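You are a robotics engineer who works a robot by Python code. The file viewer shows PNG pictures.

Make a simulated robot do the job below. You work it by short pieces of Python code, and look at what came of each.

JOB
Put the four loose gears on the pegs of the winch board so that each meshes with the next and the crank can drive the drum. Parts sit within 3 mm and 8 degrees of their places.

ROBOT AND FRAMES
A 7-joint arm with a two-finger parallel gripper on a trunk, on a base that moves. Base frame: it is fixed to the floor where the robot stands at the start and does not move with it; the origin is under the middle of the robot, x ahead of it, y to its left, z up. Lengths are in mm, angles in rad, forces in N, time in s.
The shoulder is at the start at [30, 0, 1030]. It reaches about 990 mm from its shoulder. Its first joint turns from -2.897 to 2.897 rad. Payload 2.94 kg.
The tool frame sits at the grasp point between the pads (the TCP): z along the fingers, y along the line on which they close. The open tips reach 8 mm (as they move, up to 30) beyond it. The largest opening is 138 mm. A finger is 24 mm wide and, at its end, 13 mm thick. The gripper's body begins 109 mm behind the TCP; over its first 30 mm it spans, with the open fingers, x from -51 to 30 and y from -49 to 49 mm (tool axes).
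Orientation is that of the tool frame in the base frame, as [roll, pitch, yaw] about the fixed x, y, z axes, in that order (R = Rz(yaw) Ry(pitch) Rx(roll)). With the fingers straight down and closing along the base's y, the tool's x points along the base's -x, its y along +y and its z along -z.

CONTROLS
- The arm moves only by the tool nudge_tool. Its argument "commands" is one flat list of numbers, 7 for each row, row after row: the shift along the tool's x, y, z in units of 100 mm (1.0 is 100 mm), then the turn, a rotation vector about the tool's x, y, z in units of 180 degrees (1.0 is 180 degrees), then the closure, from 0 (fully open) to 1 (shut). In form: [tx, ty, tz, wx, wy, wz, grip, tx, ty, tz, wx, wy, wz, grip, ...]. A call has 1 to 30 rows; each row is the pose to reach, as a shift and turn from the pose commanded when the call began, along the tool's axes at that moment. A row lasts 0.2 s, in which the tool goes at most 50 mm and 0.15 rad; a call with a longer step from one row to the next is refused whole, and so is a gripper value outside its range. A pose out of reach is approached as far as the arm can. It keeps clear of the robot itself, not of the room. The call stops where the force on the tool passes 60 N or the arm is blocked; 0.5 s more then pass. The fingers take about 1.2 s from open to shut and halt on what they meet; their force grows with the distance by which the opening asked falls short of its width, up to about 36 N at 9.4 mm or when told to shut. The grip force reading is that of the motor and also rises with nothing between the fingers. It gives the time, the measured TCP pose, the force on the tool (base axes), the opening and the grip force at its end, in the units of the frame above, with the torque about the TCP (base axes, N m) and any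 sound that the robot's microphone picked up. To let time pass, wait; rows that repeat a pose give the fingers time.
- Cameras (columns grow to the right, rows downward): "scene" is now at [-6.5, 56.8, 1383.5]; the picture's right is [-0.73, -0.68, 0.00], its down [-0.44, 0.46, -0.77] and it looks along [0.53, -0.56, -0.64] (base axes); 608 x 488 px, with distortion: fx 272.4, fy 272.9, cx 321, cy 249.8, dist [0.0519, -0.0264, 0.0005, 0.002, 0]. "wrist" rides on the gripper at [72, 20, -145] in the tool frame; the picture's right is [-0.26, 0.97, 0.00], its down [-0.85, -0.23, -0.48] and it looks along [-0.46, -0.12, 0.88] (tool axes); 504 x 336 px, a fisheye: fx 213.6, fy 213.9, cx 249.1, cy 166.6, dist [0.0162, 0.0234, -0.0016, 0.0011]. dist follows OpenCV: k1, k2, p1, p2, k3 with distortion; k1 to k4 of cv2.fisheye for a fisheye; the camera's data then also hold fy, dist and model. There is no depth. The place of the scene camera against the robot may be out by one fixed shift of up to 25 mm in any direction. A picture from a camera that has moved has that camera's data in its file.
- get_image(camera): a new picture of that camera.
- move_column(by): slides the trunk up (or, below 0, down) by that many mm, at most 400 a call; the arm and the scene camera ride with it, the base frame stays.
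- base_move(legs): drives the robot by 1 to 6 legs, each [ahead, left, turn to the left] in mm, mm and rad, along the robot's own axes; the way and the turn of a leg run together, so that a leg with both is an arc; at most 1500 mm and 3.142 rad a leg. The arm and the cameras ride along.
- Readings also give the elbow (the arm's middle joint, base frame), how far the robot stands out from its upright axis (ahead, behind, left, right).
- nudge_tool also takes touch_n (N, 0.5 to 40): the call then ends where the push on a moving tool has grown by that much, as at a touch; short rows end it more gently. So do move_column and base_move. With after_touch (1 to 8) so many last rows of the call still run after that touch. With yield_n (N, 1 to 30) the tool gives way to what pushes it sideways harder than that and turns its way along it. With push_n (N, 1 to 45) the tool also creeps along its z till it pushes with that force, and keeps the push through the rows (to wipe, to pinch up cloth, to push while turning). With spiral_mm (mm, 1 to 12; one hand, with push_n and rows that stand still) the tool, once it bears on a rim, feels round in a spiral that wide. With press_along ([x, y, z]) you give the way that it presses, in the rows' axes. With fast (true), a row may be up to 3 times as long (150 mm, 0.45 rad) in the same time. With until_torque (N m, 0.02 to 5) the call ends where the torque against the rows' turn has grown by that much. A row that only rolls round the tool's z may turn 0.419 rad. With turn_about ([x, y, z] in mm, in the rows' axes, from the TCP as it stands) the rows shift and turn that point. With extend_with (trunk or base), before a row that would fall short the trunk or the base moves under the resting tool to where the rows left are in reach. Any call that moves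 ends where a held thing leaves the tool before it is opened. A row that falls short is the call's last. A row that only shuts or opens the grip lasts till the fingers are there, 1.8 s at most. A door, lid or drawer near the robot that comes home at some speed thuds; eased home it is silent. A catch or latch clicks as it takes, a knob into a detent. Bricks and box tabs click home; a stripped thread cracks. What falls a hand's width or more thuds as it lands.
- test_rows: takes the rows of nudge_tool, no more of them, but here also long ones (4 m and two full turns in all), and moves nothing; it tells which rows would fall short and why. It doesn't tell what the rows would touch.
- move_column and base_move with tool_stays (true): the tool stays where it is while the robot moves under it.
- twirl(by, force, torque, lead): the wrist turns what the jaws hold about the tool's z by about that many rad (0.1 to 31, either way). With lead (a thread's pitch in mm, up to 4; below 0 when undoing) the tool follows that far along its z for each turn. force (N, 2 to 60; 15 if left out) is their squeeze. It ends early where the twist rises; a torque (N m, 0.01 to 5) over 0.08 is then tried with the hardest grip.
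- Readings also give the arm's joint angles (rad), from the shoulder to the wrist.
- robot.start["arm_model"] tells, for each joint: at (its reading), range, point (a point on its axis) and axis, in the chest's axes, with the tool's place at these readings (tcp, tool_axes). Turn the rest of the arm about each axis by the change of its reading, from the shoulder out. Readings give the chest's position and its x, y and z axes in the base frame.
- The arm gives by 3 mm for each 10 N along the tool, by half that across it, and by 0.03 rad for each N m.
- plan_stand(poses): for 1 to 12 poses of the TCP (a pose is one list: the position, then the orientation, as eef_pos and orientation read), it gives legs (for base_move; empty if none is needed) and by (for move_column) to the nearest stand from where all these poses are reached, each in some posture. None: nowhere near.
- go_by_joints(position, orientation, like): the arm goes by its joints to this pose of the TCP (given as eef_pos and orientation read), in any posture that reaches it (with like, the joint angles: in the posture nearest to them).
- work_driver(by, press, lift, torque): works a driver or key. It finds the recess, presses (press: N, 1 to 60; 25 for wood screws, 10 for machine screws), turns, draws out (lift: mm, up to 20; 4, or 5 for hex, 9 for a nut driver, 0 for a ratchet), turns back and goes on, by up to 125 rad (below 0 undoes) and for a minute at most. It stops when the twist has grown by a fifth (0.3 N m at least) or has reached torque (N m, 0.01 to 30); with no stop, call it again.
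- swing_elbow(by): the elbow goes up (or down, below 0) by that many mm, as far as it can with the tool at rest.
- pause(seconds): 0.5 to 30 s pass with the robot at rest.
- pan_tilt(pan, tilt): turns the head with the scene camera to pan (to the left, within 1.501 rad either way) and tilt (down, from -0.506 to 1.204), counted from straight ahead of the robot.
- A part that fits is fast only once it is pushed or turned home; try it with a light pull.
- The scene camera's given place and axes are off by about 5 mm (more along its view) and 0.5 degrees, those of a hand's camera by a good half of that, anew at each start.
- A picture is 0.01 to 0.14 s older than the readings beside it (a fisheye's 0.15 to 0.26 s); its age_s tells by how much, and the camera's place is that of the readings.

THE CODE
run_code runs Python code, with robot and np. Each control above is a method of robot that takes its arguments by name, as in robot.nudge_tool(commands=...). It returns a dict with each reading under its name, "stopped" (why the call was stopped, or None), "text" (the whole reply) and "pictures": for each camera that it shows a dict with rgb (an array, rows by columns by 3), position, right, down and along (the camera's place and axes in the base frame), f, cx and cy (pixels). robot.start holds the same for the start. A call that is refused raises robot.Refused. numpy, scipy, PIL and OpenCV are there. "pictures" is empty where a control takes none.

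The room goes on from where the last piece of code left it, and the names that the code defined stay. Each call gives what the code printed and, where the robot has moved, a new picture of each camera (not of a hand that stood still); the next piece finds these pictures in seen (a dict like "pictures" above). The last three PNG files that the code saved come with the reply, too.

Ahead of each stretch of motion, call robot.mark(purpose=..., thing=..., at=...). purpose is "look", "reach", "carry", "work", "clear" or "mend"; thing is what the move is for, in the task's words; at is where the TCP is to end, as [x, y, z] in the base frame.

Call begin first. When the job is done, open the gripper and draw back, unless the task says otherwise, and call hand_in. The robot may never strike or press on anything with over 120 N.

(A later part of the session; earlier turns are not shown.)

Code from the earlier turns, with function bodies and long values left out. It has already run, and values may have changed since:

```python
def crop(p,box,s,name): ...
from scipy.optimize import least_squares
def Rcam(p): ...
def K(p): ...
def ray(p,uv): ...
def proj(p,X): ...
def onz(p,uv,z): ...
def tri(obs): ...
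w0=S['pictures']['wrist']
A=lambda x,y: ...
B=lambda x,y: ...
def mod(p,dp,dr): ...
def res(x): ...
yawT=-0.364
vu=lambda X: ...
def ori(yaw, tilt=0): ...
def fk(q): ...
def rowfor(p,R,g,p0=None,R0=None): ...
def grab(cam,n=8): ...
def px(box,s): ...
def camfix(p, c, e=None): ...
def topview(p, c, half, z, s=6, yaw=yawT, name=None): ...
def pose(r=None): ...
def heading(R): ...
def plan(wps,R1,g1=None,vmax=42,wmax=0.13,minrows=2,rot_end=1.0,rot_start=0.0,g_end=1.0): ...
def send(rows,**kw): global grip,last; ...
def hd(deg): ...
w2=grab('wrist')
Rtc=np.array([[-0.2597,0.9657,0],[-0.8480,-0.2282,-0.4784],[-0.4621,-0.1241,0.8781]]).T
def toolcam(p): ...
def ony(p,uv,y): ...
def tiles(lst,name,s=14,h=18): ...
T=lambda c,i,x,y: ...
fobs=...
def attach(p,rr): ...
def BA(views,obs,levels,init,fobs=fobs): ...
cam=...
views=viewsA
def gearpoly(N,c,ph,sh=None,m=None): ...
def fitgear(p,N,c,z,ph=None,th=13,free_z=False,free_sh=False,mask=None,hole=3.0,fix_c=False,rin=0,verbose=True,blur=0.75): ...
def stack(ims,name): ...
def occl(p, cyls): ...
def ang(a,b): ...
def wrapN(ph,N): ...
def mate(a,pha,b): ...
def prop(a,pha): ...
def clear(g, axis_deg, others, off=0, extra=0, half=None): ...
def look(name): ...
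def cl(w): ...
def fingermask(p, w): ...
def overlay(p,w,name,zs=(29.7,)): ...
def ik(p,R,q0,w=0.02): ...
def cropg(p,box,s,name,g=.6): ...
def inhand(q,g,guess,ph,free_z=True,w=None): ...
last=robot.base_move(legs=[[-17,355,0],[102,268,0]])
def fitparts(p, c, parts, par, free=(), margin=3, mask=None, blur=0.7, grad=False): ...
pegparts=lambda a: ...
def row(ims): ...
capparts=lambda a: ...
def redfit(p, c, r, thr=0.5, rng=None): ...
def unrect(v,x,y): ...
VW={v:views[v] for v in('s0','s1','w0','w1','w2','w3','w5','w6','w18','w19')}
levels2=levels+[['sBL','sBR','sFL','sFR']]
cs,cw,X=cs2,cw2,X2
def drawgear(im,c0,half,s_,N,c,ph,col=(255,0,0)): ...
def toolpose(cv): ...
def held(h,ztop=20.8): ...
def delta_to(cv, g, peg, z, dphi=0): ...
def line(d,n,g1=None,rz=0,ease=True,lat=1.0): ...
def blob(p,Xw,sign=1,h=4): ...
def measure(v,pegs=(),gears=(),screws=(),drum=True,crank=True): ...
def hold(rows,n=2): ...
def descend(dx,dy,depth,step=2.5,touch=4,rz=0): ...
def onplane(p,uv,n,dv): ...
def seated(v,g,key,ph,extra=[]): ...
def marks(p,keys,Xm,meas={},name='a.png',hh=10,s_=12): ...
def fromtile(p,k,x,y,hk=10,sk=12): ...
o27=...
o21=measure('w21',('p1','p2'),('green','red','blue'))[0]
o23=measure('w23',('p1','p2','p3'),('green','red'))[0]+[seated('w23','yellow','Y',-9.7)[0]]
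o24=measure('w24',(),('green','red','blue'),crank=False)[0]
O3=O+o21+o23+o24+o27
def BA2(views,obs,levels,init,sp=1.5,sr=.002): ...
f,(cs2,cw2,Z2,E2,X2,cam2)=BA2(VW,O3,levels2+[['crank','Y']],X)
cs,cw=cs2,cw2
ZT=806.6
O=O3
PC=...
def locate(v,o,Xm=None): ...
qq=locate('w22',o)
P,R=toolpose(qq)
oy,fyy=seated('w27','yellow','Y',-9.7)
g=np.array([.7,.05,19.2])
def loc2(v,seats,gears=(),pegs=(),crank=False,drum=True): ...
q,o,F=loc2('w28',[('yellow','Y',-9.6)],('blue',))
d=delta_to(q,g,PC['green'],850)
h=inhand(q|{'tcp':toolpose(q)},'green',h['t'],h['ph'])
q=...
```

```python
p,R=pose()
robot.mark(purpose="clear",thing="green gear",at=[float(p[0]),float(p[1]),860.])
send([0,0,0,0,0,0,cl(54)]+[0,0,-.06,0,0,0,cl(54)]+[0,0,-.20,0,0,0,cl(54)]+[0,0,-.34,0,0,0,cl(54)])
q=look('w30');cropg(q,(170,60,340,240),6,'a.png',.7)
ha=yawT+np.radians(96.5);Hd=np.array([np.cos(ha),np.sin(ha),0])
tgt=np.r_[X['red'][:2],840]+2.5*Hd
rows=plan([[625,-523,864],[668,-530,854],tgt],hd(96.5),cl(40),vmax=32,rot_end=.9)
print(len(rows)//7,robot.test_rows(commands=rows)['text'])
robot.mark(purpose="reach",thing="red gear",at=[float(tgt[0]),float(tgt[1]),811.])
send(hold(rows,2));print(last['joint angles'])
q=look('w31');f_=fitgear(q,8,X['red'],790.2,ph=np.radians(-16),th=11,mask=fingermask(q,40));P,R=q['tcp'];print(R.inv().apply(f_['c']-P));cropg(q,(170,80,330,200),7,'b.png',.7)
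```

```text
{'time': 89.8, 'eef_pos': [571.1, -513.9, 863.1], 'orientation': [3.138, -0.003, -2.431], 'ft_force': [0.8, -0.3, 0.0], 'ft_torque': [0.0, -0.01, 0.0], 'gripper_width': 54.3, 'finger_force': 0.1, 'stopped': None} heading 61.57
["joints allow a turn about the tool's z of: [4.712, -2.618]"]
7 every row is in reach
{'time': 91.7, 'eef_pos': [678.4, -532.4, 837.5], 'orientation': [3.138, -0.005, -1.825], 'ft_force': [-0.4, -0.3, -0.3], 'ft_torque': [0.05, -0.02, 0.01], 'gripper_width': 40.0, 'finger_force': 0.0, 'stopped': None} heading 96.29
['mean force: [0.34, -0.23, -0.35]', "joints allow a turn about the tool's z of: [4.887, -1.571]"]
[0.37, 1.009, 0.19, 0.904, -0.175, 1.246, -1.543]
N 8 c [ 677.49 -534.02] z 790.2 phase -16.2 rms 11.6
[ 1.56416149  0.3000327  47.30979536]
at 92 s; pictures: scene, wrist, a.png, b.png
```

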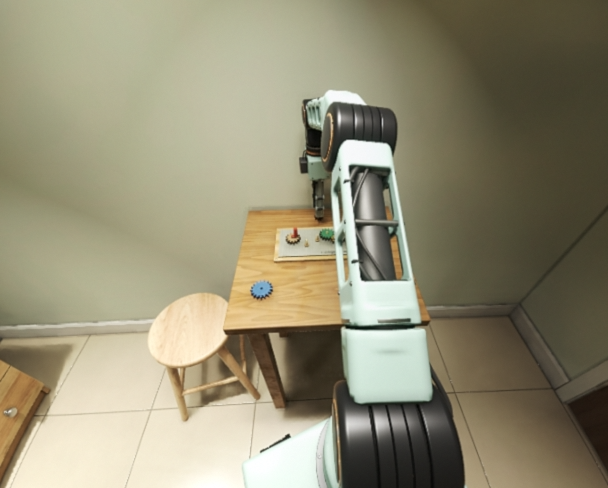

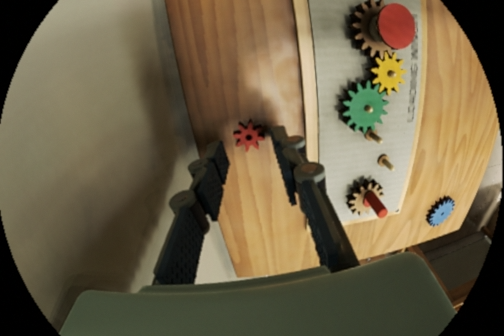

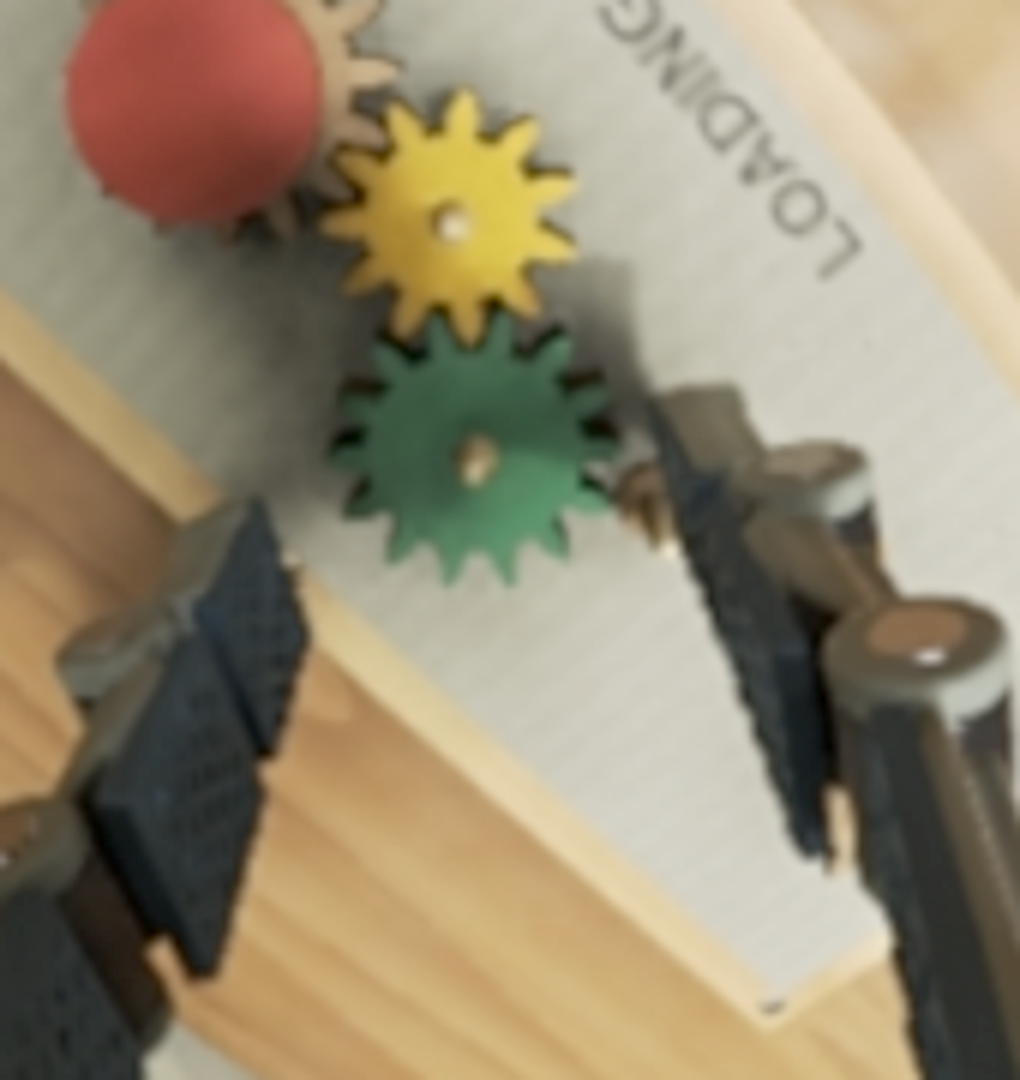

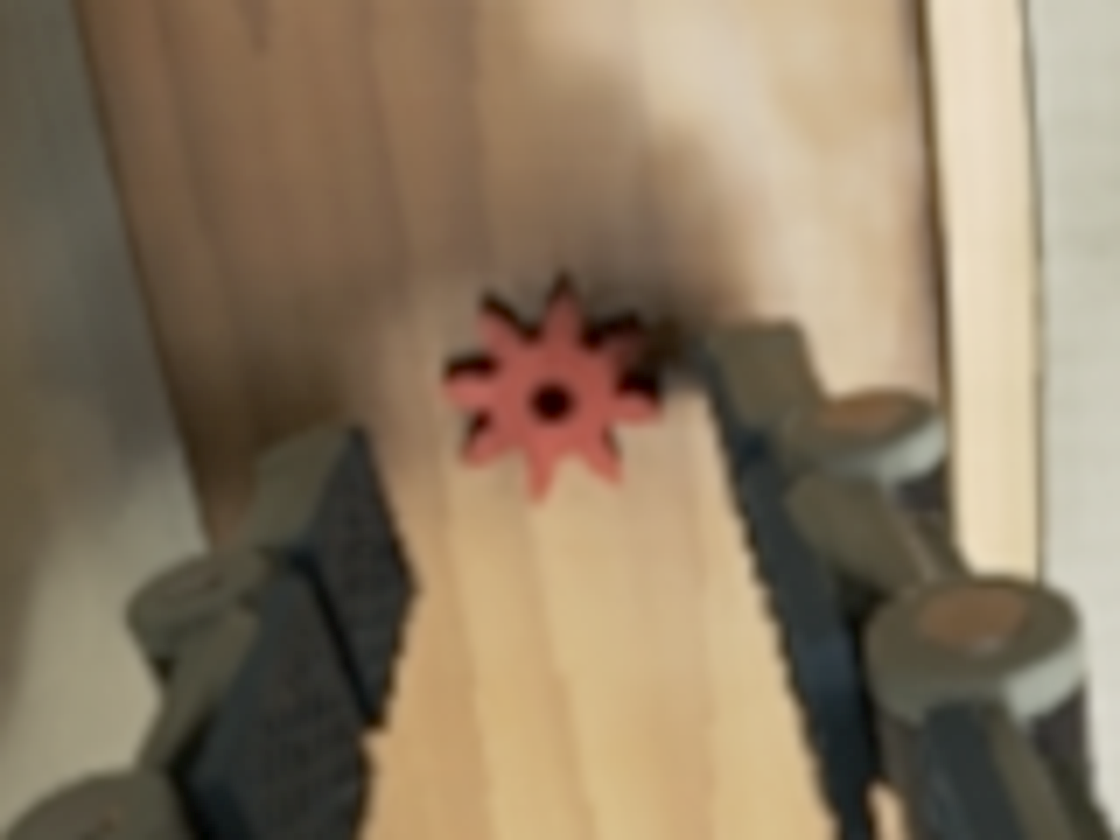

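```python
X['G']=np.r_[PC['green'],ZT]
q,o31,F=loc2('w31',[('yellow','Y',-9.6),('green','G',10)],('red','blue'),('p1',),crank=True)
P,R=toolpose(q);t=R.inv().apply(X['red']-P);print(P,t)
d=np.array([t[0]-2.3,t[1],t[2]-28])
send(line(d,2,g1=cl(37)))
descend(0,0,16,step=2,touch=3)
q=look('w32');h=inhand(q,'red',[2.3,0,20],np.radians(-16));print(q['fk']);cropg(q,(170,80,330,200),7,'a.png',.7)
```

```text
N 13 c [ 595.34 -414.2 ] z 806.63 phase -6.95 rms 18.3
N 11 c [ 537.72 -534.58] z 806.6 phase -9.57 rms 21.1
N 14 c [ 570.28 -515.06] z 806.6 phase 9.91 rms 22.7
pose corr [ 0.37 -0.01 -0.22] [0.0025 0.0007 0.0018] {'p1': [-0.2, 0.0], 'red': [0.3, 0.1], 'blue': [0.2, -0.0], 'drumtop': [-0.1, -0.0], 'crank': [-0.2, 0.3], 'Y': [0.1, -0.0], 'G': [-0.2, -0.3]}
N 13 c [ 595.23 -413.71] z 806.63 phase -6.97 rms 17.9
N 11 c [ 537.86 -534.35] z 806.6 phase -9.44 rms 21.0
N 14 c [ 570.38 -514.77] z 806.6 phase 10.05 rms 22.8
pose corr [ 0.39 -0.06 -0.2 ] [0.0028 0.0007 0.0019] {'p1': [-0.2, 0.0], 'red': [0.3, 0.1], 'blue': [0.2, -0.0], 'drumtop': [-0.2, 0.0], 'crank': [-0.2, 0.3], 'Y': [0.1, -0.0], 'G': [-0.2, -0.3]}
[ 678.56241835 -531.98692909  837.45333729] [ 1.47046403  0.54161785 47.16804162]
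{'time': 92.7, 'eef_pos': [678.7, -531.6, 819.3], 'orientation': [3.138, -0.005, -1.825], 'ft_force': [-0.1, -0.2, 0.2], 'ft_torque': [-0.02, 0.01, 0.01], 'gripper_width': 36.8, 'finger_force': 0.1, 'stopped': None} heading 96.29
["joints allow a turn about the tool's z of: [4.887, -1.571]"]
{'time': 94.6, 'eef_pos': [679.1, -531.3, 809.7], 'orientation': [3.141, -0.004, -1.825], 'ft_force': [-0.5, 0.3, 0.5], 'ft_torque': [0.0, 0.0, 0.01], 'gripper_width': 36.8, 'finger_force': 0.1, 'stopped': "stopped in row 7: the force on the tool changed by as much as was asked; the commanded pose now lies on the row's line, as far along as the tool got"} heading 96.29
["joints allow a turn about the tool's z of: [4.887, -1.571]", "stopped in row 7: the force on the tool changed by as much as was asked; the commanded pose now lies on the row's line, as far along as the tool got"]
in hand [ 2.48  0.42 19.2 ] tooth vs tool y 22.45 phase -16.26 px [247.91 148.39]
[ 678.88807209 -532.74003044  811.22612228]
at 95 s; pictures: scene, wrist, a.png
```

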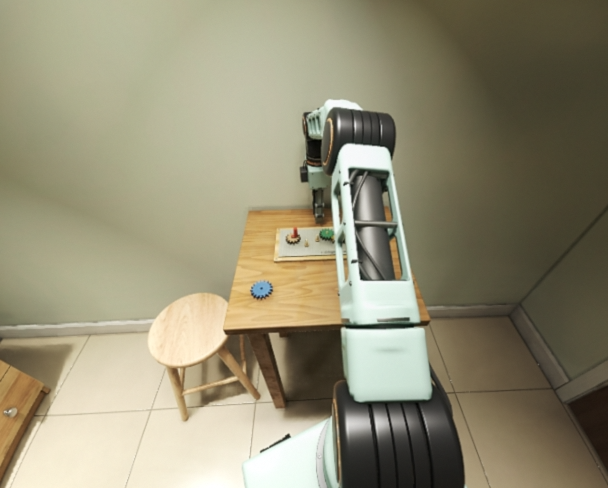

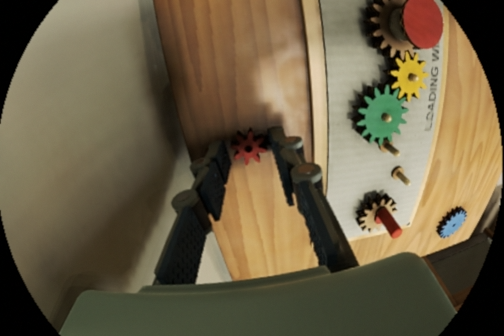

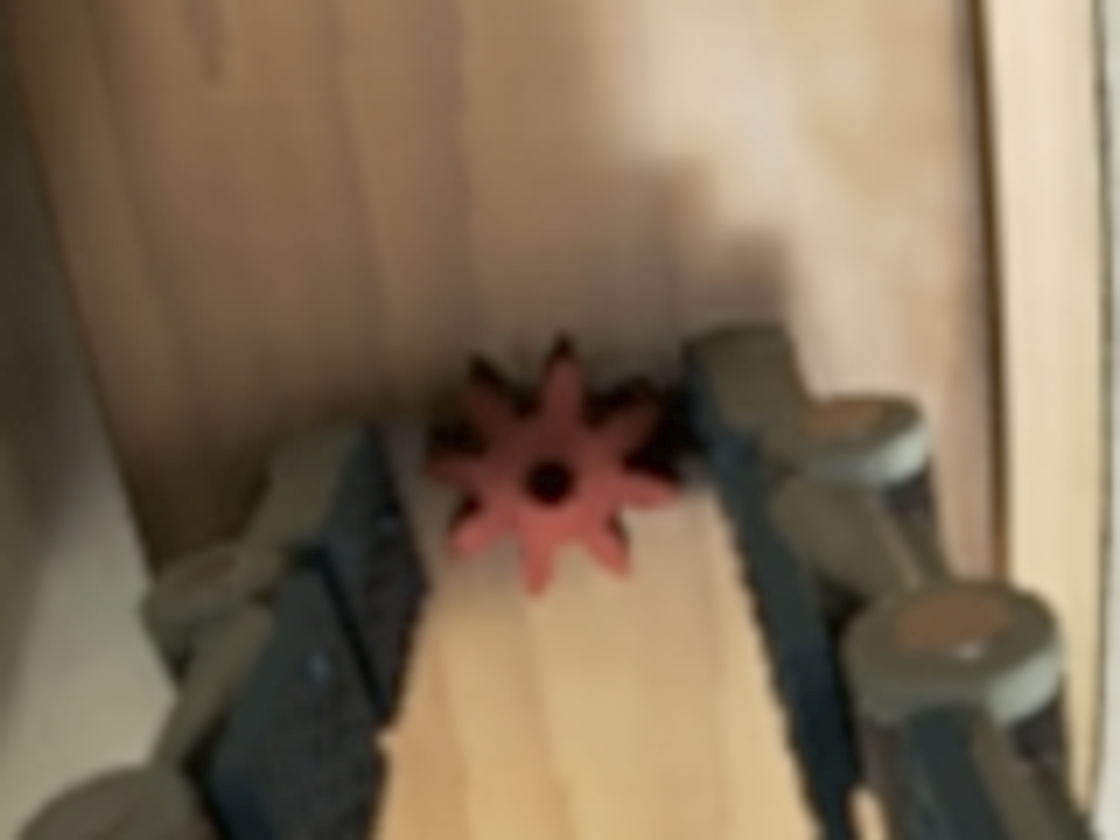

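```python
send([0,0,-.003,0,0,0,cl(30.5)]+[0,0,-.003,0,0,0,cl(24.2)]*3)
q=look('w33');h=inhand(q,'red',[2.3,0,19.5],np.radians(-16));cropg(q,(170,80,330,200),7,'a.png',.7)
q,o33,F=loc2('w33',[('yellow','Y',-9.6),('green','G',10)],('blue',),('p1',),crank=True)
P,R=toolpose(q);zt_=(R.inv().apply(X['red']-P))[2];g=held(h,zt_);print(zt_,g)
q,o30,F=loc2('w30',[('yellow','Y',-9.6),('green','G',10)],('blue',))
print('from green',prop('green',F['green']['ph']),'from crank',prop('crank',np.radians(-7.05)))
```

```text
{'time': 96.0, 'eef_pos': [679.1, -531.6, 811.6], 'orientation': [3.141, -0.004, -1.825], 'ft_force': [0.6, 0.2, -1.0], 'ft_torque': [0.02, -0.02, -0.02], 'gripper_width': 28.1, 'finger_force': 11.7, 'stopped': None} heading 96.29
['mean force: [-0.01, 0.5, -0.07]', "joints allow a turn about the tool's z of: [4.887, -1.571]"]
in hand [ 1.7  -0.27 22.05] tooth vs tool y 21.93 phase -16.78 px [247.37 148.02]
N 13 c [ 595.6  -412.45] z 806.63 phase -7.06 rms 16.6
N 11 c [ 537.58 -533.91] z 806.6 phase -9.49 rms 21.9
N 14 c [ 570.53 -514.22] z 806.6 phase 9.92 rms 22.4
pose corr [-0.36 -0.14 -0.83] [ 0.0001  0.0009 -0.0001] {'p1': [-0.1, 0.0], 'blue': [0.3, -0.1], 'drumtop': [1.0, 1.0], 'crank': [-0.1, 0.2], 'Y': [-0.1, 0.1], 'G': [-0.1, -0.4]}
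N 13 c [ 595.34 -413.39] z 806.63 phase -7.09 rms 16.2
N 11 c [ 537.64 -534.33] z 806.6 phase -9.5 rms 21.8
N 14 c [ 570.4  -514.75] z 806.6 phase 9.92 rms 22.6
pose corr [-0.31 -0.1  -0.86] [-0.0001  0.0011  0.0001] {'p1': [-0.1, 0.0], 'blue': [0.3, -0.1], 'drumtop': [1.0, 0.9], 'crank': [-0.1, 0.1], 'Y': [-0.1, 0.1], 'G': [-0.1, -0.4]}
20.414527113620448 [ 2.36284387 -0.03880582 20.41452711]
N 11 c [ 538.34 -533.44] z 806.6 phase -9.57 rms 13.0
N 14 c [ 570.99 -513.99] z 806.6 phase 10.34 rms 14.4
pose corr [-0.33 -0.66 -1.39] [-0.0008 -0.0003 -0.0001] {'blue': [-0.0, -0.1], 'drumtop': [0.4, -0.0], 'Y': [0.1, -0.1], 'G': [-0.2, 0.1]}
N 11 c [ 537.86 -534.33] z 806.6 phase -9.58 rms 12.8
N 14 c [ 570.25 -515.01] z 806.6 phase 10.21 rms 14.4
pose corr [-0.34 -0.64 -1.44] [-0.001  -0.0004 -0.    ] {'blue': [-0.0, -0.1], 'drumtop': [0.4, -0.0], 'Y': [0.1, -0.1], 'G': [-0.2, 0.2]}
from green {'crank': -4.3, 'blue': 8.5, 'red': 2.9, 'green': 10.2, 'yellow': -11.1, 'drum': -4.5} from crank {'crank': -7.0, 'blue': -10.5, 'red': -1.7, 'green': 12.8, 'yellow': -14.4, 'drum': -2.1}
at 96 s; pictures: scene, wrist, a.png
```

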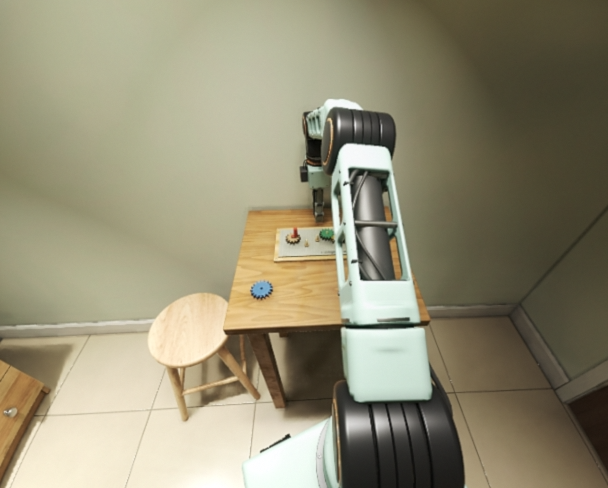

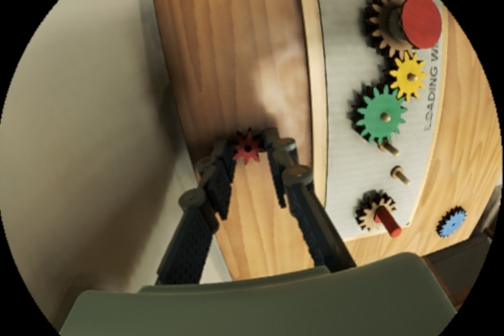

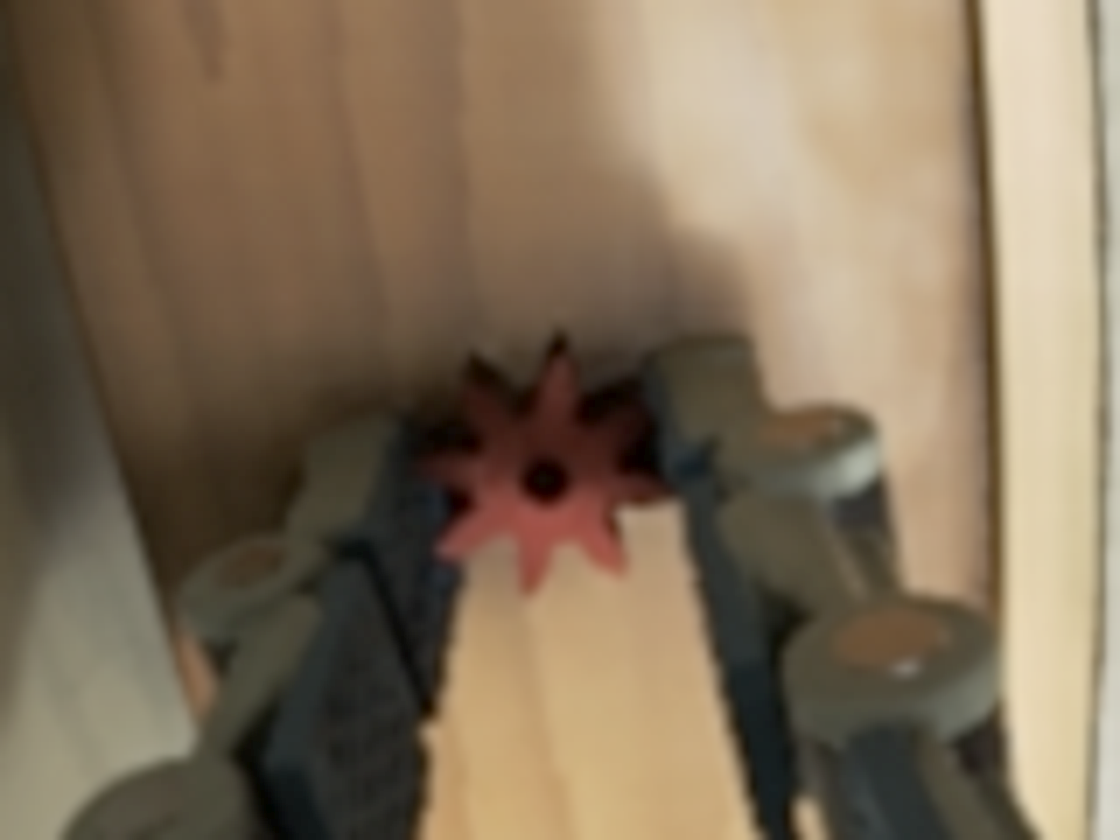

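```python
Rg=hd(113.7);p,R=pose();tgt=np.r_[PC['red'],852]-Rg.apply([g[0],g[1],0])
rows=plan([p+[-2,1,28],[640,-513,864],[590,-490,864],tgt],Rg,vmax=28,rot_start=.2,rot_end=.85)
print(len(rows)//7,robot.test_rows(commands=rows)['text'])
robot.mark(purpose="carry",thing="red gear",at=[float(tgt[0]),float(tgt[1]),828.])
send(hold(rows,2))
q=look('w34');cropg(q,(170,60,340,240),6,'a.png',.7)
q,o34,F=loc2('w34',[('yellow','Y',-9.6)],('blue',),(),crank=False)
h=inhand(q|{'tcp':toolpose(q)},'red',g,np.radians(1));print(held(h,20.4),toolpose(q)[0],delta_to(q,g,PC['red'],850))
```

```text
8 every row is in reach
{'time': 98.1, 'eef_pos': [568.5, -479.2, 851.1], 'orientation': [3.141, 0.006, -1.524], 'ft_force': [1.6, -0.6, -0.8], 'ft_torque': [0.03, 0.01, 0.01], 'gripper_width': 28.1, 'finger_force': 11.8, 'stopped': None} heading 113.54
['mean force: [-0.34, 0.05, -0.64]', "joints allow a turn about the tool's z of: [5.585, -1.745]"]
N 11 c [ 538.42 -533.94] z 806.6 phase -9.39 rms 13.4
pose corr [-0.85 -0.21 -1.05] [-0.0001  0.0001  0.0013] {'blue': [0.1, -0.0], 'drumtop': [0.4, 0.2], 'Y': [-0.1, -0.0]}
N 11 c [ 537.64 -534.25] z 806.6 phase -9.31 rms 13.2
pose corr [-0.86 -0.21 -1.16] [-0.0001  0.0001  0.0014] {'blue': [0.1, -0.0], 'drumtop': [0.3, 0.2], 'Y': [-0.1, -0.0]}
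in hand [ 2.320e+00 -2.000e-02  2.079e+01] tooth vs tool y 21.8 phase 0.42 px [247.48 147.91]
[ 2.44250724  0.07504973 20.4       ] [ 567.5075767  -479.38540872  849.93878922] [-0.01077725 -1.05201989 -0.06186578]
at 98 s; pictures: scene, wrist, a.png
```

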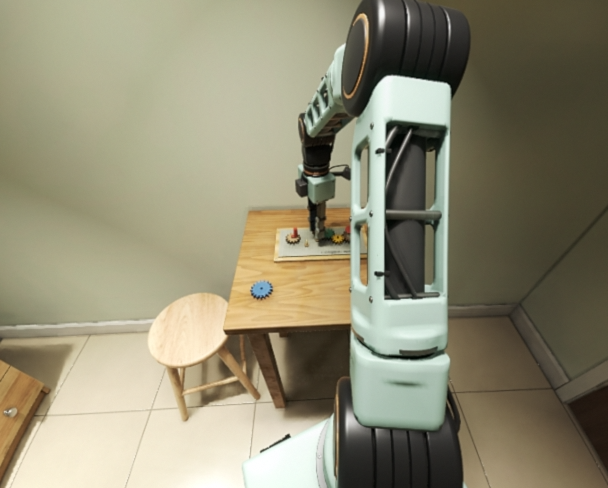

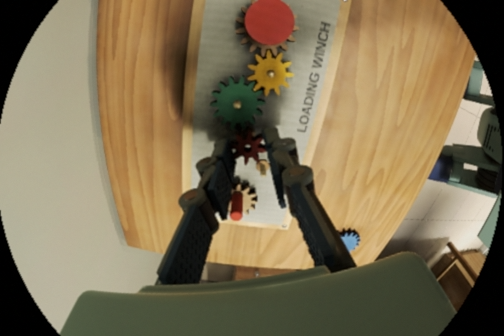

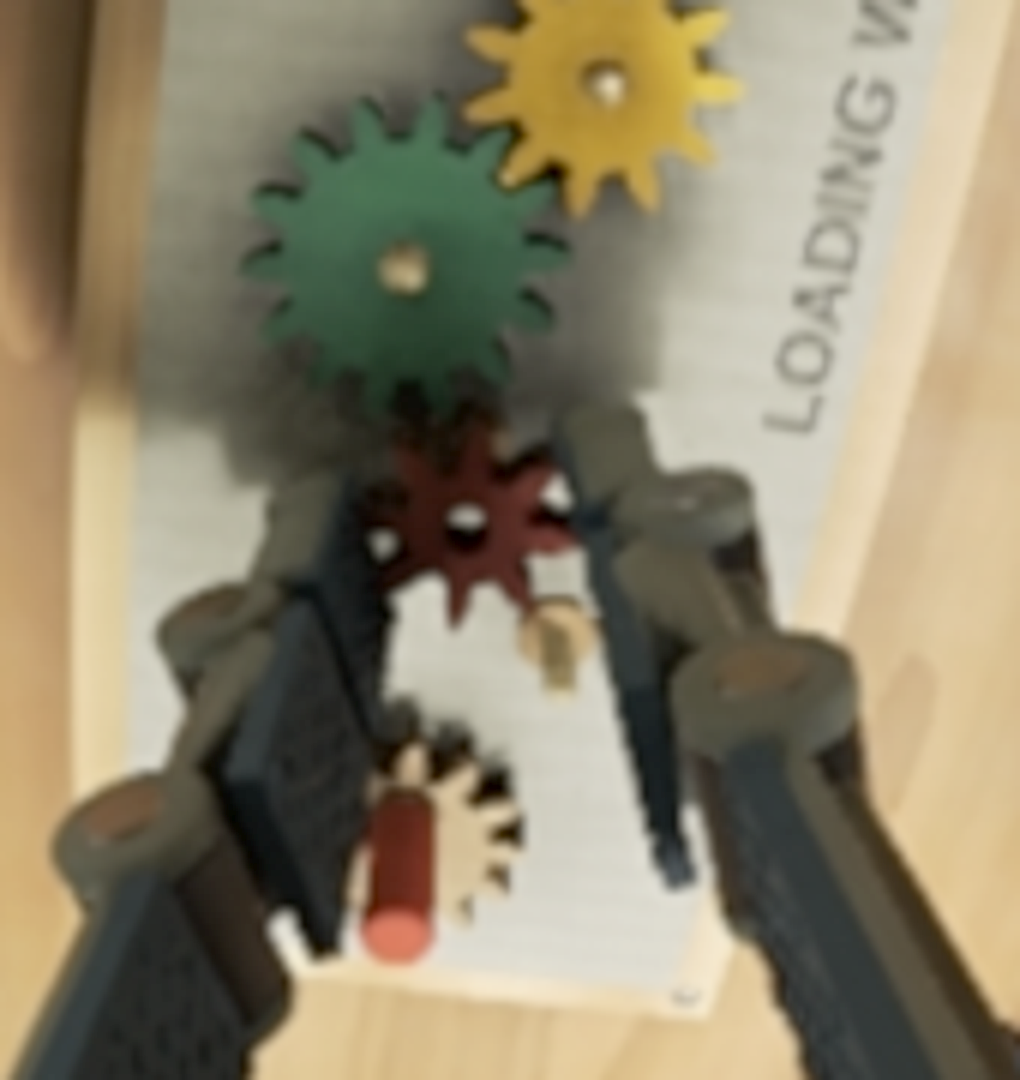

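```python
oy,fg_=seated('w34','green','G',10,extra=[(toolpose(q)[0],24,820,835)]);q=locate('w34',o34+[oy])
d=delta_to(q,g,PC['red'],850);print(d)
if np.hypot(*d[:2])<1.6:
    descend(d[0],d[1]*.9,29,rz=-.4);q=look('w35');cropg(q,(170,60,340,240),6,'a.png',.6);print(q['fk'])
```

```text
N 14 c [ 569.89 -514.29] z 806.6 phase 10.13 rms 10.0
pose corr [-0.6  -0.58 -0.98] [-0.0001  0.0004  0.0008] {'blue': [0.3, -0.1], 'drumtop': [0.7, 0.7], 'Y': [0.2, 0.3], 'G': [-0.5, -0.4]}
[-0.40110174 -0.82305296  0.11010156]
{'time': 100.9, 'eef_pos': [568.0, -479.1, 827.3], 'orientation': [-3.136, 0.002, -1.515], 'ft_force': [-0.2, 0.0, -0.7], 'ft_torque': [0.01, 0.0, 0.02], 'gripper_width': 28.1, 'finger_force': 11.8, 'stopped': "stopped in row 11: the force on the tool changed by as much as was asked; the commanded pose now lies on the row's line, as far along as the tool got"} heading 114.05
["joints allow a turn about the tool's z of: [5.585, -1.745]", "stopped in row 11: the force on the tool changed by as much as was asked; the commanded pose now lies on the row's line, as far along as the tool got"]
[ 568.04583974 -480.1280896   828.82118119]
at 101 s; pictures: scene, wrist, a.png
```

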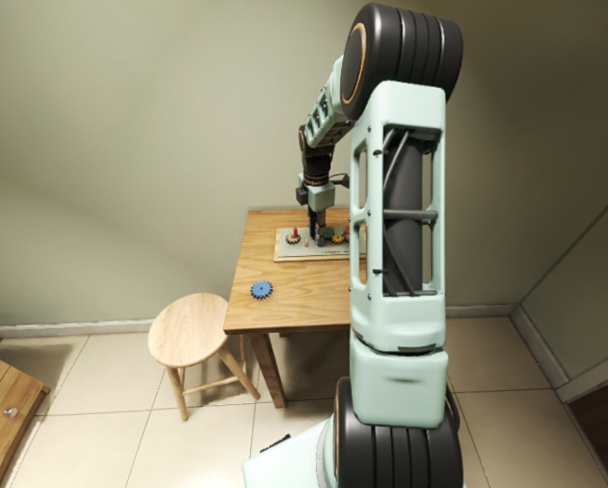

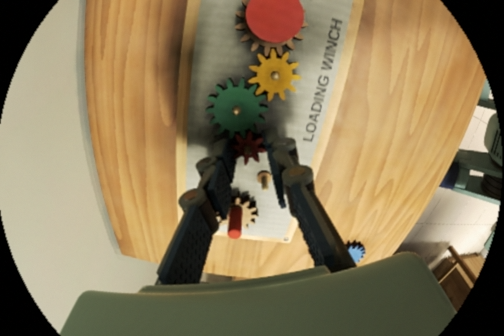

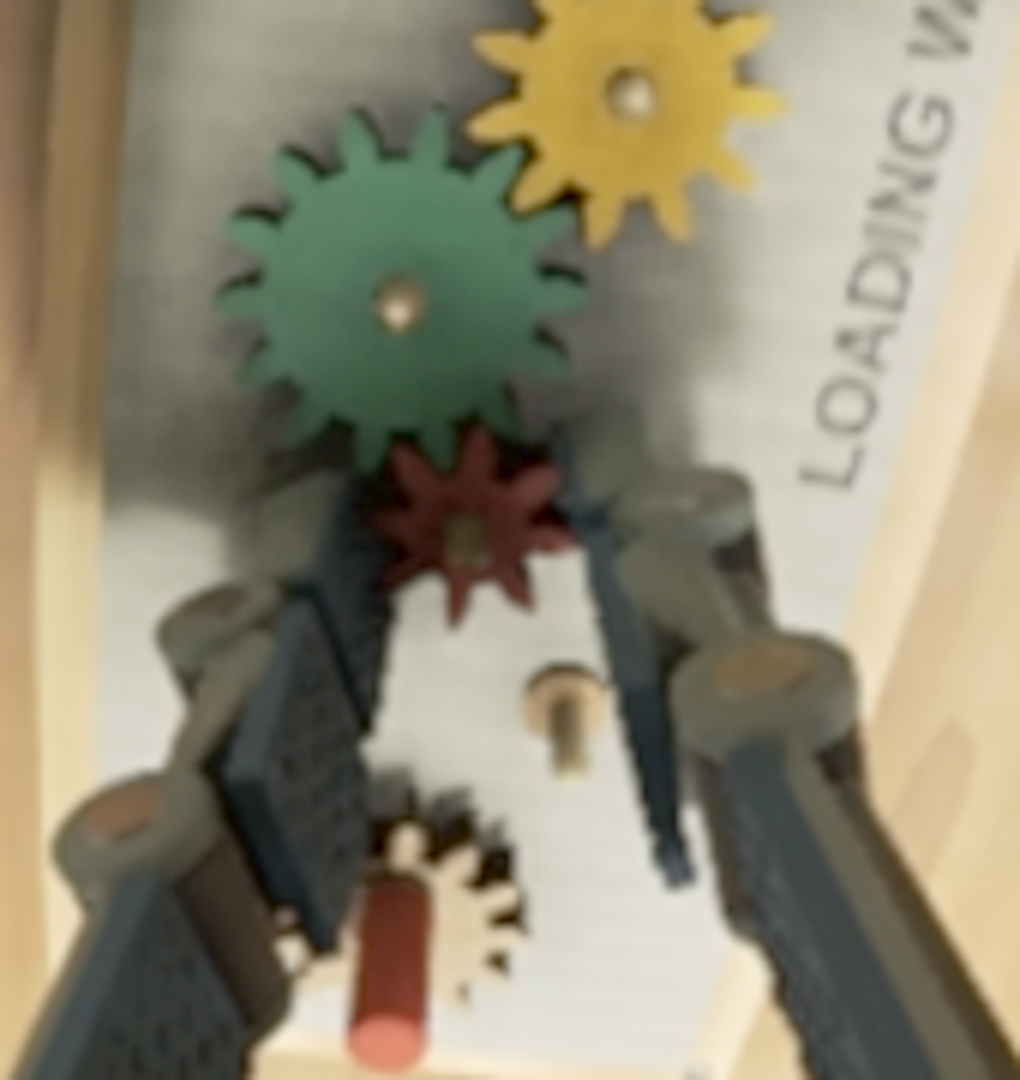

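```python
p,R=pose()
robot.mark(purpose="clear",thing="red gear",at=[float(p[0]),float(p[1]),872.])
send([0,0,0,0,0,0,cl(35)]+[0,0,-.06,0,0,0,cl(35)]+[0,0,-.22,0,0,0,cl(36)]+[0,0,-.46,0,0,0,cl(46)])
q=look('w36');cropg(q,(170,40,340,240),5,'a.png',.7)
tgt=np.r_[X['blue'][:2],838]
rows=plan([[520,-420,880],[472,-305,866],tgt],hd(91.1),cl(68),vmax=38,rot_end=.9)
print(len(rows)//7,robot.test_rows(commands=rows)['text'])
robot.mark(purpose="reach",thing="blue gear",at=[float(tgt[0]),float(tgt[1]),809.])
send(hold(rows,2));print(last['joint angles'])
q=look('w37');f_=fitgear(q,17,X['blue'],790.2,ph=np.radians(-9.5),th=11,mask=fingermask(q,68));P,R=q['tcp'];t=R.inv().apply(f_['c']-P);print(t);cropg(q,(170,80,330,200),7,'b.png',.7)
```

```text
{'time': 102.4, 'eef_pos': [569.3, -480.2, 874.0], 'orientation': [-3.134, 0.002, -1.515], 'ft_force': [0.0, -0.2, -0.6], 'ft_torque': [-0.04, 0.0, 0.0], 'gripper_width': 45.5, 'finger_force': 0.1, 'stopped': None} heading 114.05
["joints allow a turn about the tool's z of: [5.585, -1.745]"]
9 every row is in reach
{'time': 105.2, 'eef_pos': [463.0, -279.0, 839.3], 'orientation': [3.135, -0.002, -1.908], 'ft_force': [0.4, -0.7, 0.4], 'ft_torque': [0.02, 0.03, -0.02], 'gripper_width': 67.3, 'finger_force': 0.1, 'stopped': None} heading 91.54
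['mean force: [-0.02, 0.37, -0.15]', "joints allow a turn about the tool's z of: [5.061, -2.793]"]
[0.105, 0.387, 0.288, 2.04, -0.157, 0.742, -0.965]
N 17 c [ 464.41 -278.83] z 790.2 phase -9.71 rms 19.0
[-0.72375022 -1.59608125 49.08919514]
at 105 s; pictures: scene, wrist, a.png, b.png
```

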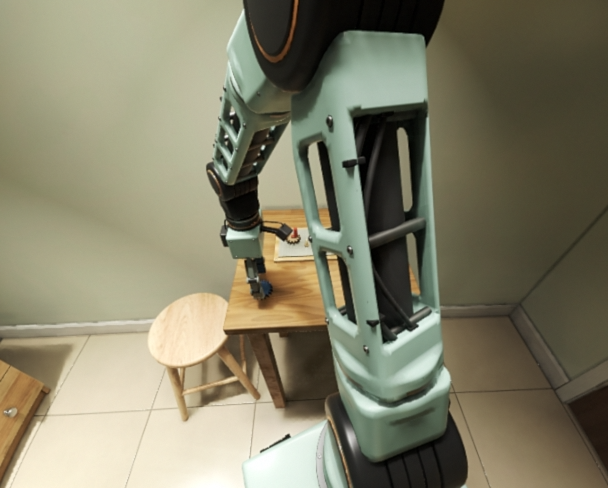

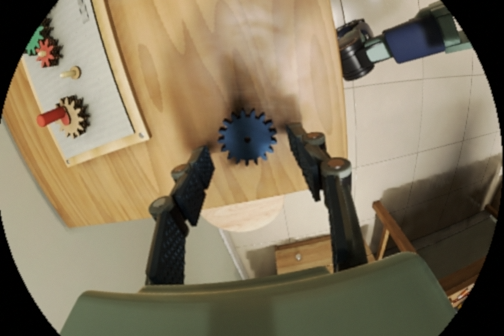

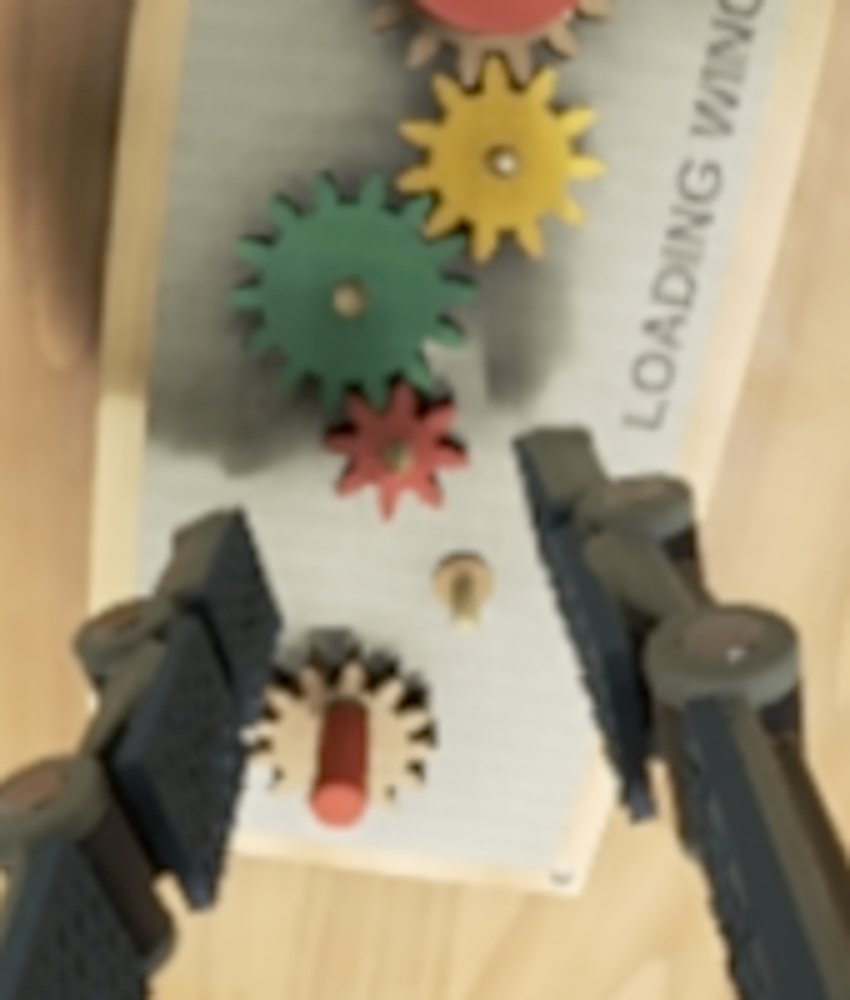

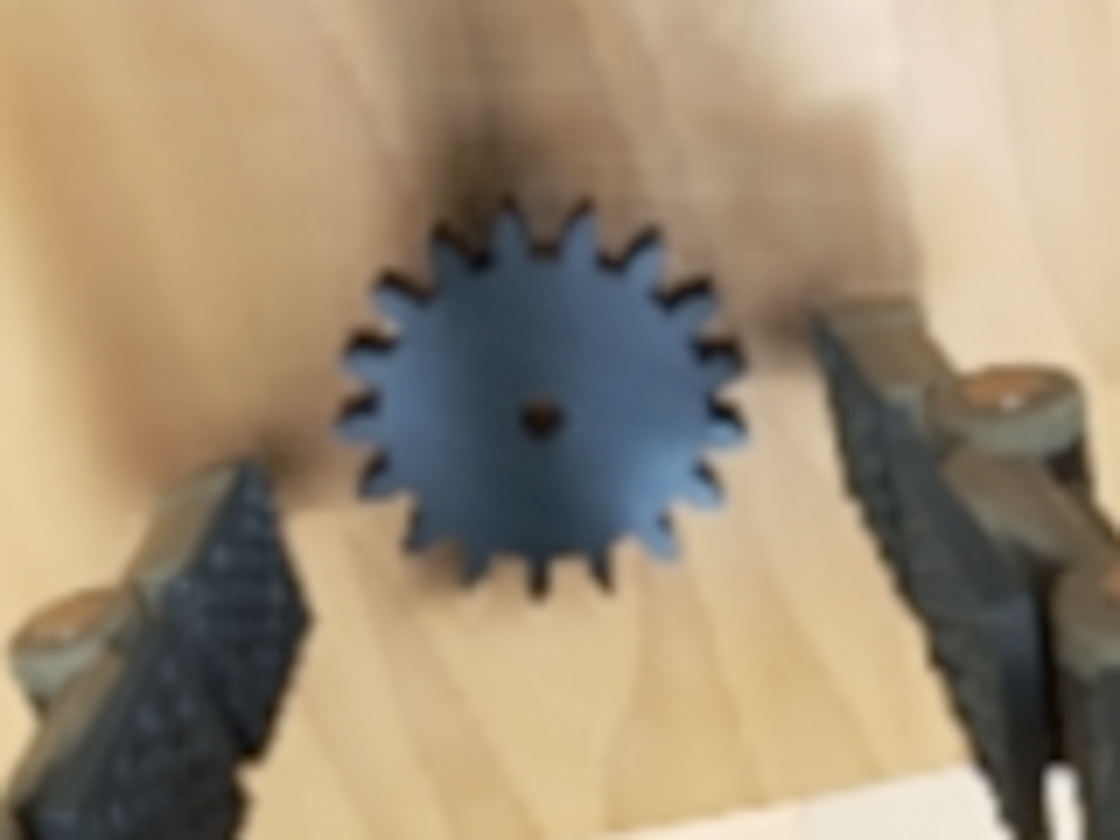

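```python
send(line([t[0],t[1]+.2,t[2]-28],2,g1=cl(64),rz=.6))
descend(0,0,18,step=2,touch=3)
q=look('w38');h=inhand(q,'blue',[0,0,19],np.radians(-9.6));print(q['fk'])
if 804<last['eef_pos'][2]<813 and np.hypot(*h['t'][:2])<3:
    send([0,0,-.006,0,0,0,cl(59)]+[0,0,-.008,0,0,0,cl(52.6)]*3)
    q=look('w39');h=inhand(q,'blue',[0,0,19],np.radians(-9.6));print(q['fk'])
cropg(q,(170,80,330,200),7,'a.png',.7)
```

```text
{'time': 106.0, 'eef_pos': [464.9, -278.0, 817.3], 'orientation': [3.134, -0.002, -1.919], 'ft_force': [-0.8, 0.2, -0.3], 'ft_torque': [0.02, 0.0, -0.02], 'gripper_width': 63.7, 'finger_force': 0.9, 'stopped': None} heading 90.91
["joints allow a turn about the tool's z of: [5.061, -2.793]"]
{'time': 107.7, 'eef_pos': [465.0, -278.5, 808.9], 'orientation': [3.135, -0.001, -1.925], 'ft_force': [0.3, -0.4, 0.0], 'ft_torque': [-0.02, 0.01, -0.03], 'gripper_width': 63.7, 'finger_force': 0.2, 'stopped': "stopped in row 6: the force on the tool changed by as much as was asked; the commanded pose now lies on the row's line, as far along as the tool got"} heading 90.56
["joints allow a turn about the tool's z of: [5.061, -2.793]", "stopped in row 6: the force on the tool changed by as much as was asked; the commanded pose now lies on the row's line, as far along as the tool got"]
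in hand [-0.13 -0.81 19.52] tooth vs tool y 0.25 phase -9.77 px [247.28 151.46]
[ 463.669109   -279.64747532  809.67366642]
{'time': 108.9, 'eef_pos': [463.0, -279.3, 809.8], 'orientation': [3.137, -0.001, -1.925], 'ft_force': [-0.1, 0.4, 0.2], 'ft_torque': [0.0, -0.03, 0.01], 'gripper_width': 56.1, 'finger_force': 11.8, 'stopped': None} heading 90.56
['mean force: [0.04, 0.65, 0.44]', "joints allow a turn about the tool's z of: [5.061, -2.793]"]
in hand [-1.35 -0.32 20.5 ] tooth vs tool y 0.23 phase -9.8 px [248.27 152.13]
[ 463.36527301 -280.49114236  810.29215726]
at 109 s; pictures: scene, wrist, a.png
```

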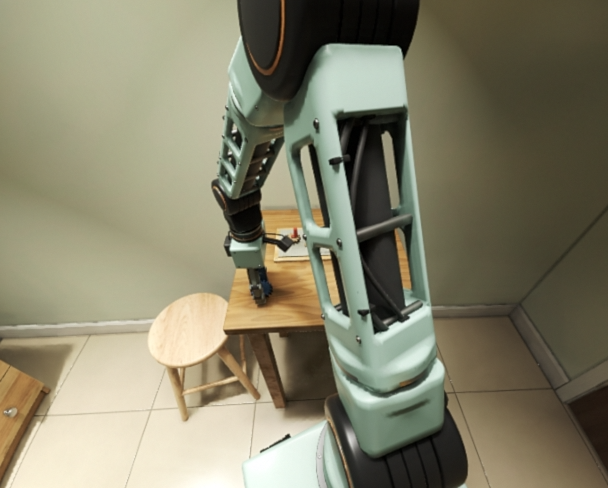

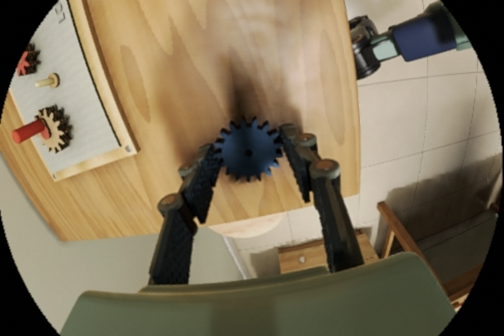

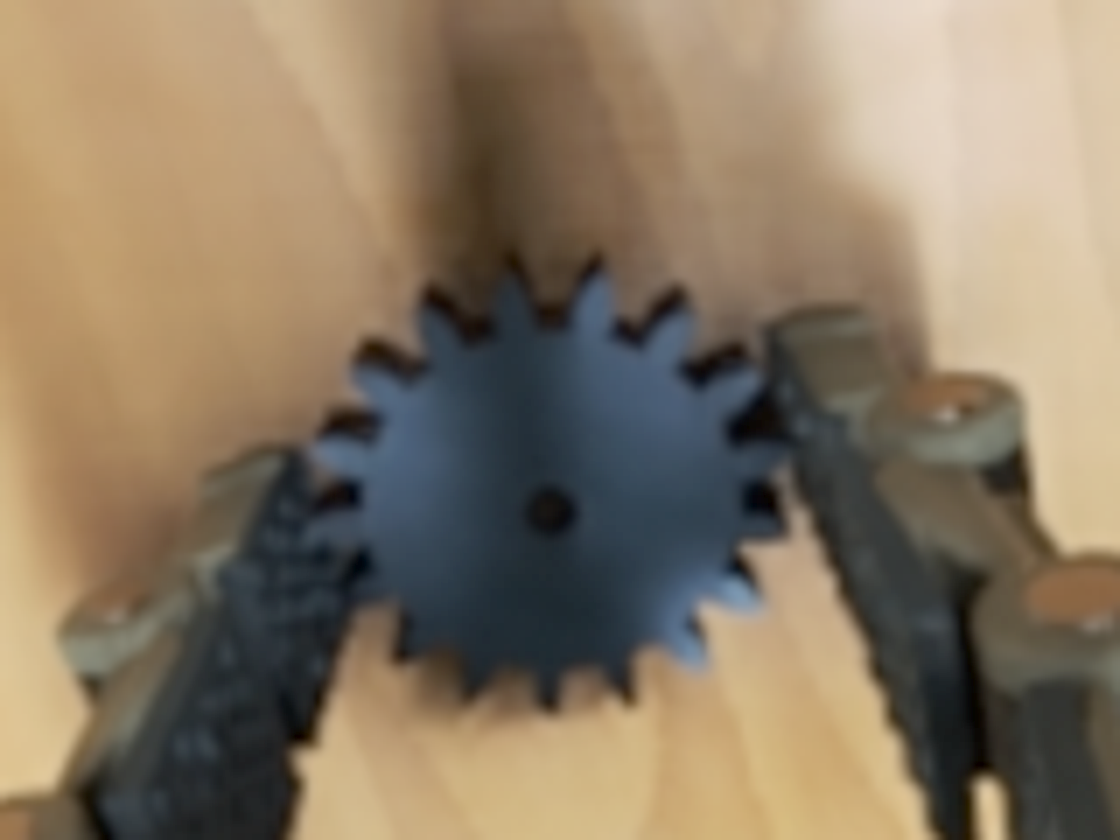

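```python
X['R']=np.r_[PC['red'],ZT]
q,o36,F=loc2('w36',[('yellow','Y',-9.6),('green','G',10),('red','R',1)],(),('p1',),crank=True)
q_,o37,F37=loc2('w37',[('red','R',1)],('blue',),('p1',),crank=True,drum=False)
o30=[a for a in o30];o34b=o34+[oy]
for v in('w30','w31','w34','w36','w37'):VW[v]=views[v]
O4=O+o30+o31+[a for a in o34b if a[1]!='blue']+o36+o37
f,(cs2,cw2,Z2,E2,X2,cam2)=BA2(VW,O4,levels2+[['crank','Y']],X);print(f.cost,cw2.round(4))
for k in('p1','p2','R','p3','G','p4','Y','drumtop','crank'):print(k,X2[k].round(2))
for v,k,uv in O4:
    e=proj(cam2[v],X2[k])-uv
    if (np.abs(e).max()>.35 and v[0]=='w' and int(v[1:])>=30):print(v,k,e.round(2))
```

```text
N 13 c [ 596.42 -413.41] z 806.63 phase -6.81 rms 20.2
N 11 c [ 538.57 -534.77] z 806.6 phase -9.28 rms 13.5
N 14 c [ 571.09 -514.84] z 806.6 phase 9.78 rms 14.5
N 8 c [ 569.64 -481.7 ] z 806.6 phase 2.32 rms 11.4
pose corr [-0.87  0.32 -0.68] [-0.0001 -0.0003 -0.0008] {'p1': [-0.2, -0.2], 'drumtop': [0.3, 0.5], 'crank': [0.1, 0.2], 'Y': [0.1, 0.2], 'G': [-0.3, -0.4], 'R': [0.2, 0.1]}
N 13 c [ 595.57 -413.55] z 806.63 phase -6.74 rms 20.3
N 11 c [ 537.8  -534.47] z 806.6 phase -9.37 rms 13.5
N 14 c [ 570.28 -514.62] z 806.6 phase 9.72 rms 14.0
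N 8 c [ 568.82 -481.63] z 806.6 phase 2.26 rms 11.4
pose corr [-0.88  0.29 -0.7 ] [-0.     -0.0003 -0.0008] {'p1': [-0.2, -0.1], 'drumtop': [0.3, 0.6], 'crank': [0.1, 0.2], 'Y': [0.1, 0.2], 'G': [-0.3, -0.4], 'R': [0.2, 0.1]}
N 13 c [ 596.42 -412.16] z 806.63 phase -7.08 rms 12.5
N 8 c [ 569.58 -479.17] z 806.6 phase 1.3 rms 21.3
pose corr [-1.23 -1.15  0.97] [-0.001   0.0008 -0.0007] {'p1': [-0.5, -0.0], 'blue': [-0.1, 0.0], 'crank': [0.5, 0.2], 'R': [0.1, -0.3]}
N 13 c [ 595.9  -413.93] z 806.63 phase -7.01 rms 13.7
N 8 c [ 569.04 -481.25] z 806.6 phase 1.65 rms 18.4
pose corr [-1.3  -1.18  1.02] [-0.001   0.0007 -0.0008] {'p1': [-0.5, 0.0], 'blue': [-0.1, 0.0], 'crank': [0.5, 0.2], 'R': [0.1, -0.3]}
52.85543137354203 [ 4.1250e-01 -1.0981e+00  8.5492e+00 -2.8000e-03 -1.4000e-03 -3.9000e-03]
p1 [ 561.56 -443.91  794.53]
p2 [ 568.97 -481.4   794.54]
R [ 569.07 -481.34  806.66]
p3 [ 570.74 -515.05  794.52]
G [ 570.37 -514.36  806.26]
p4 [ 537.76 -534.68  794.6 ]
Y [ 537.96 -534.18  806.88]
drumtop [ 532.93 -572.92  830.73]
crank [ 595.6  -413.65  807.05]
w30 G [0.37 0.04]
w37 p1 [-0.36  0.05]
at 109 s; pictures: none, as the robot has not moved
```

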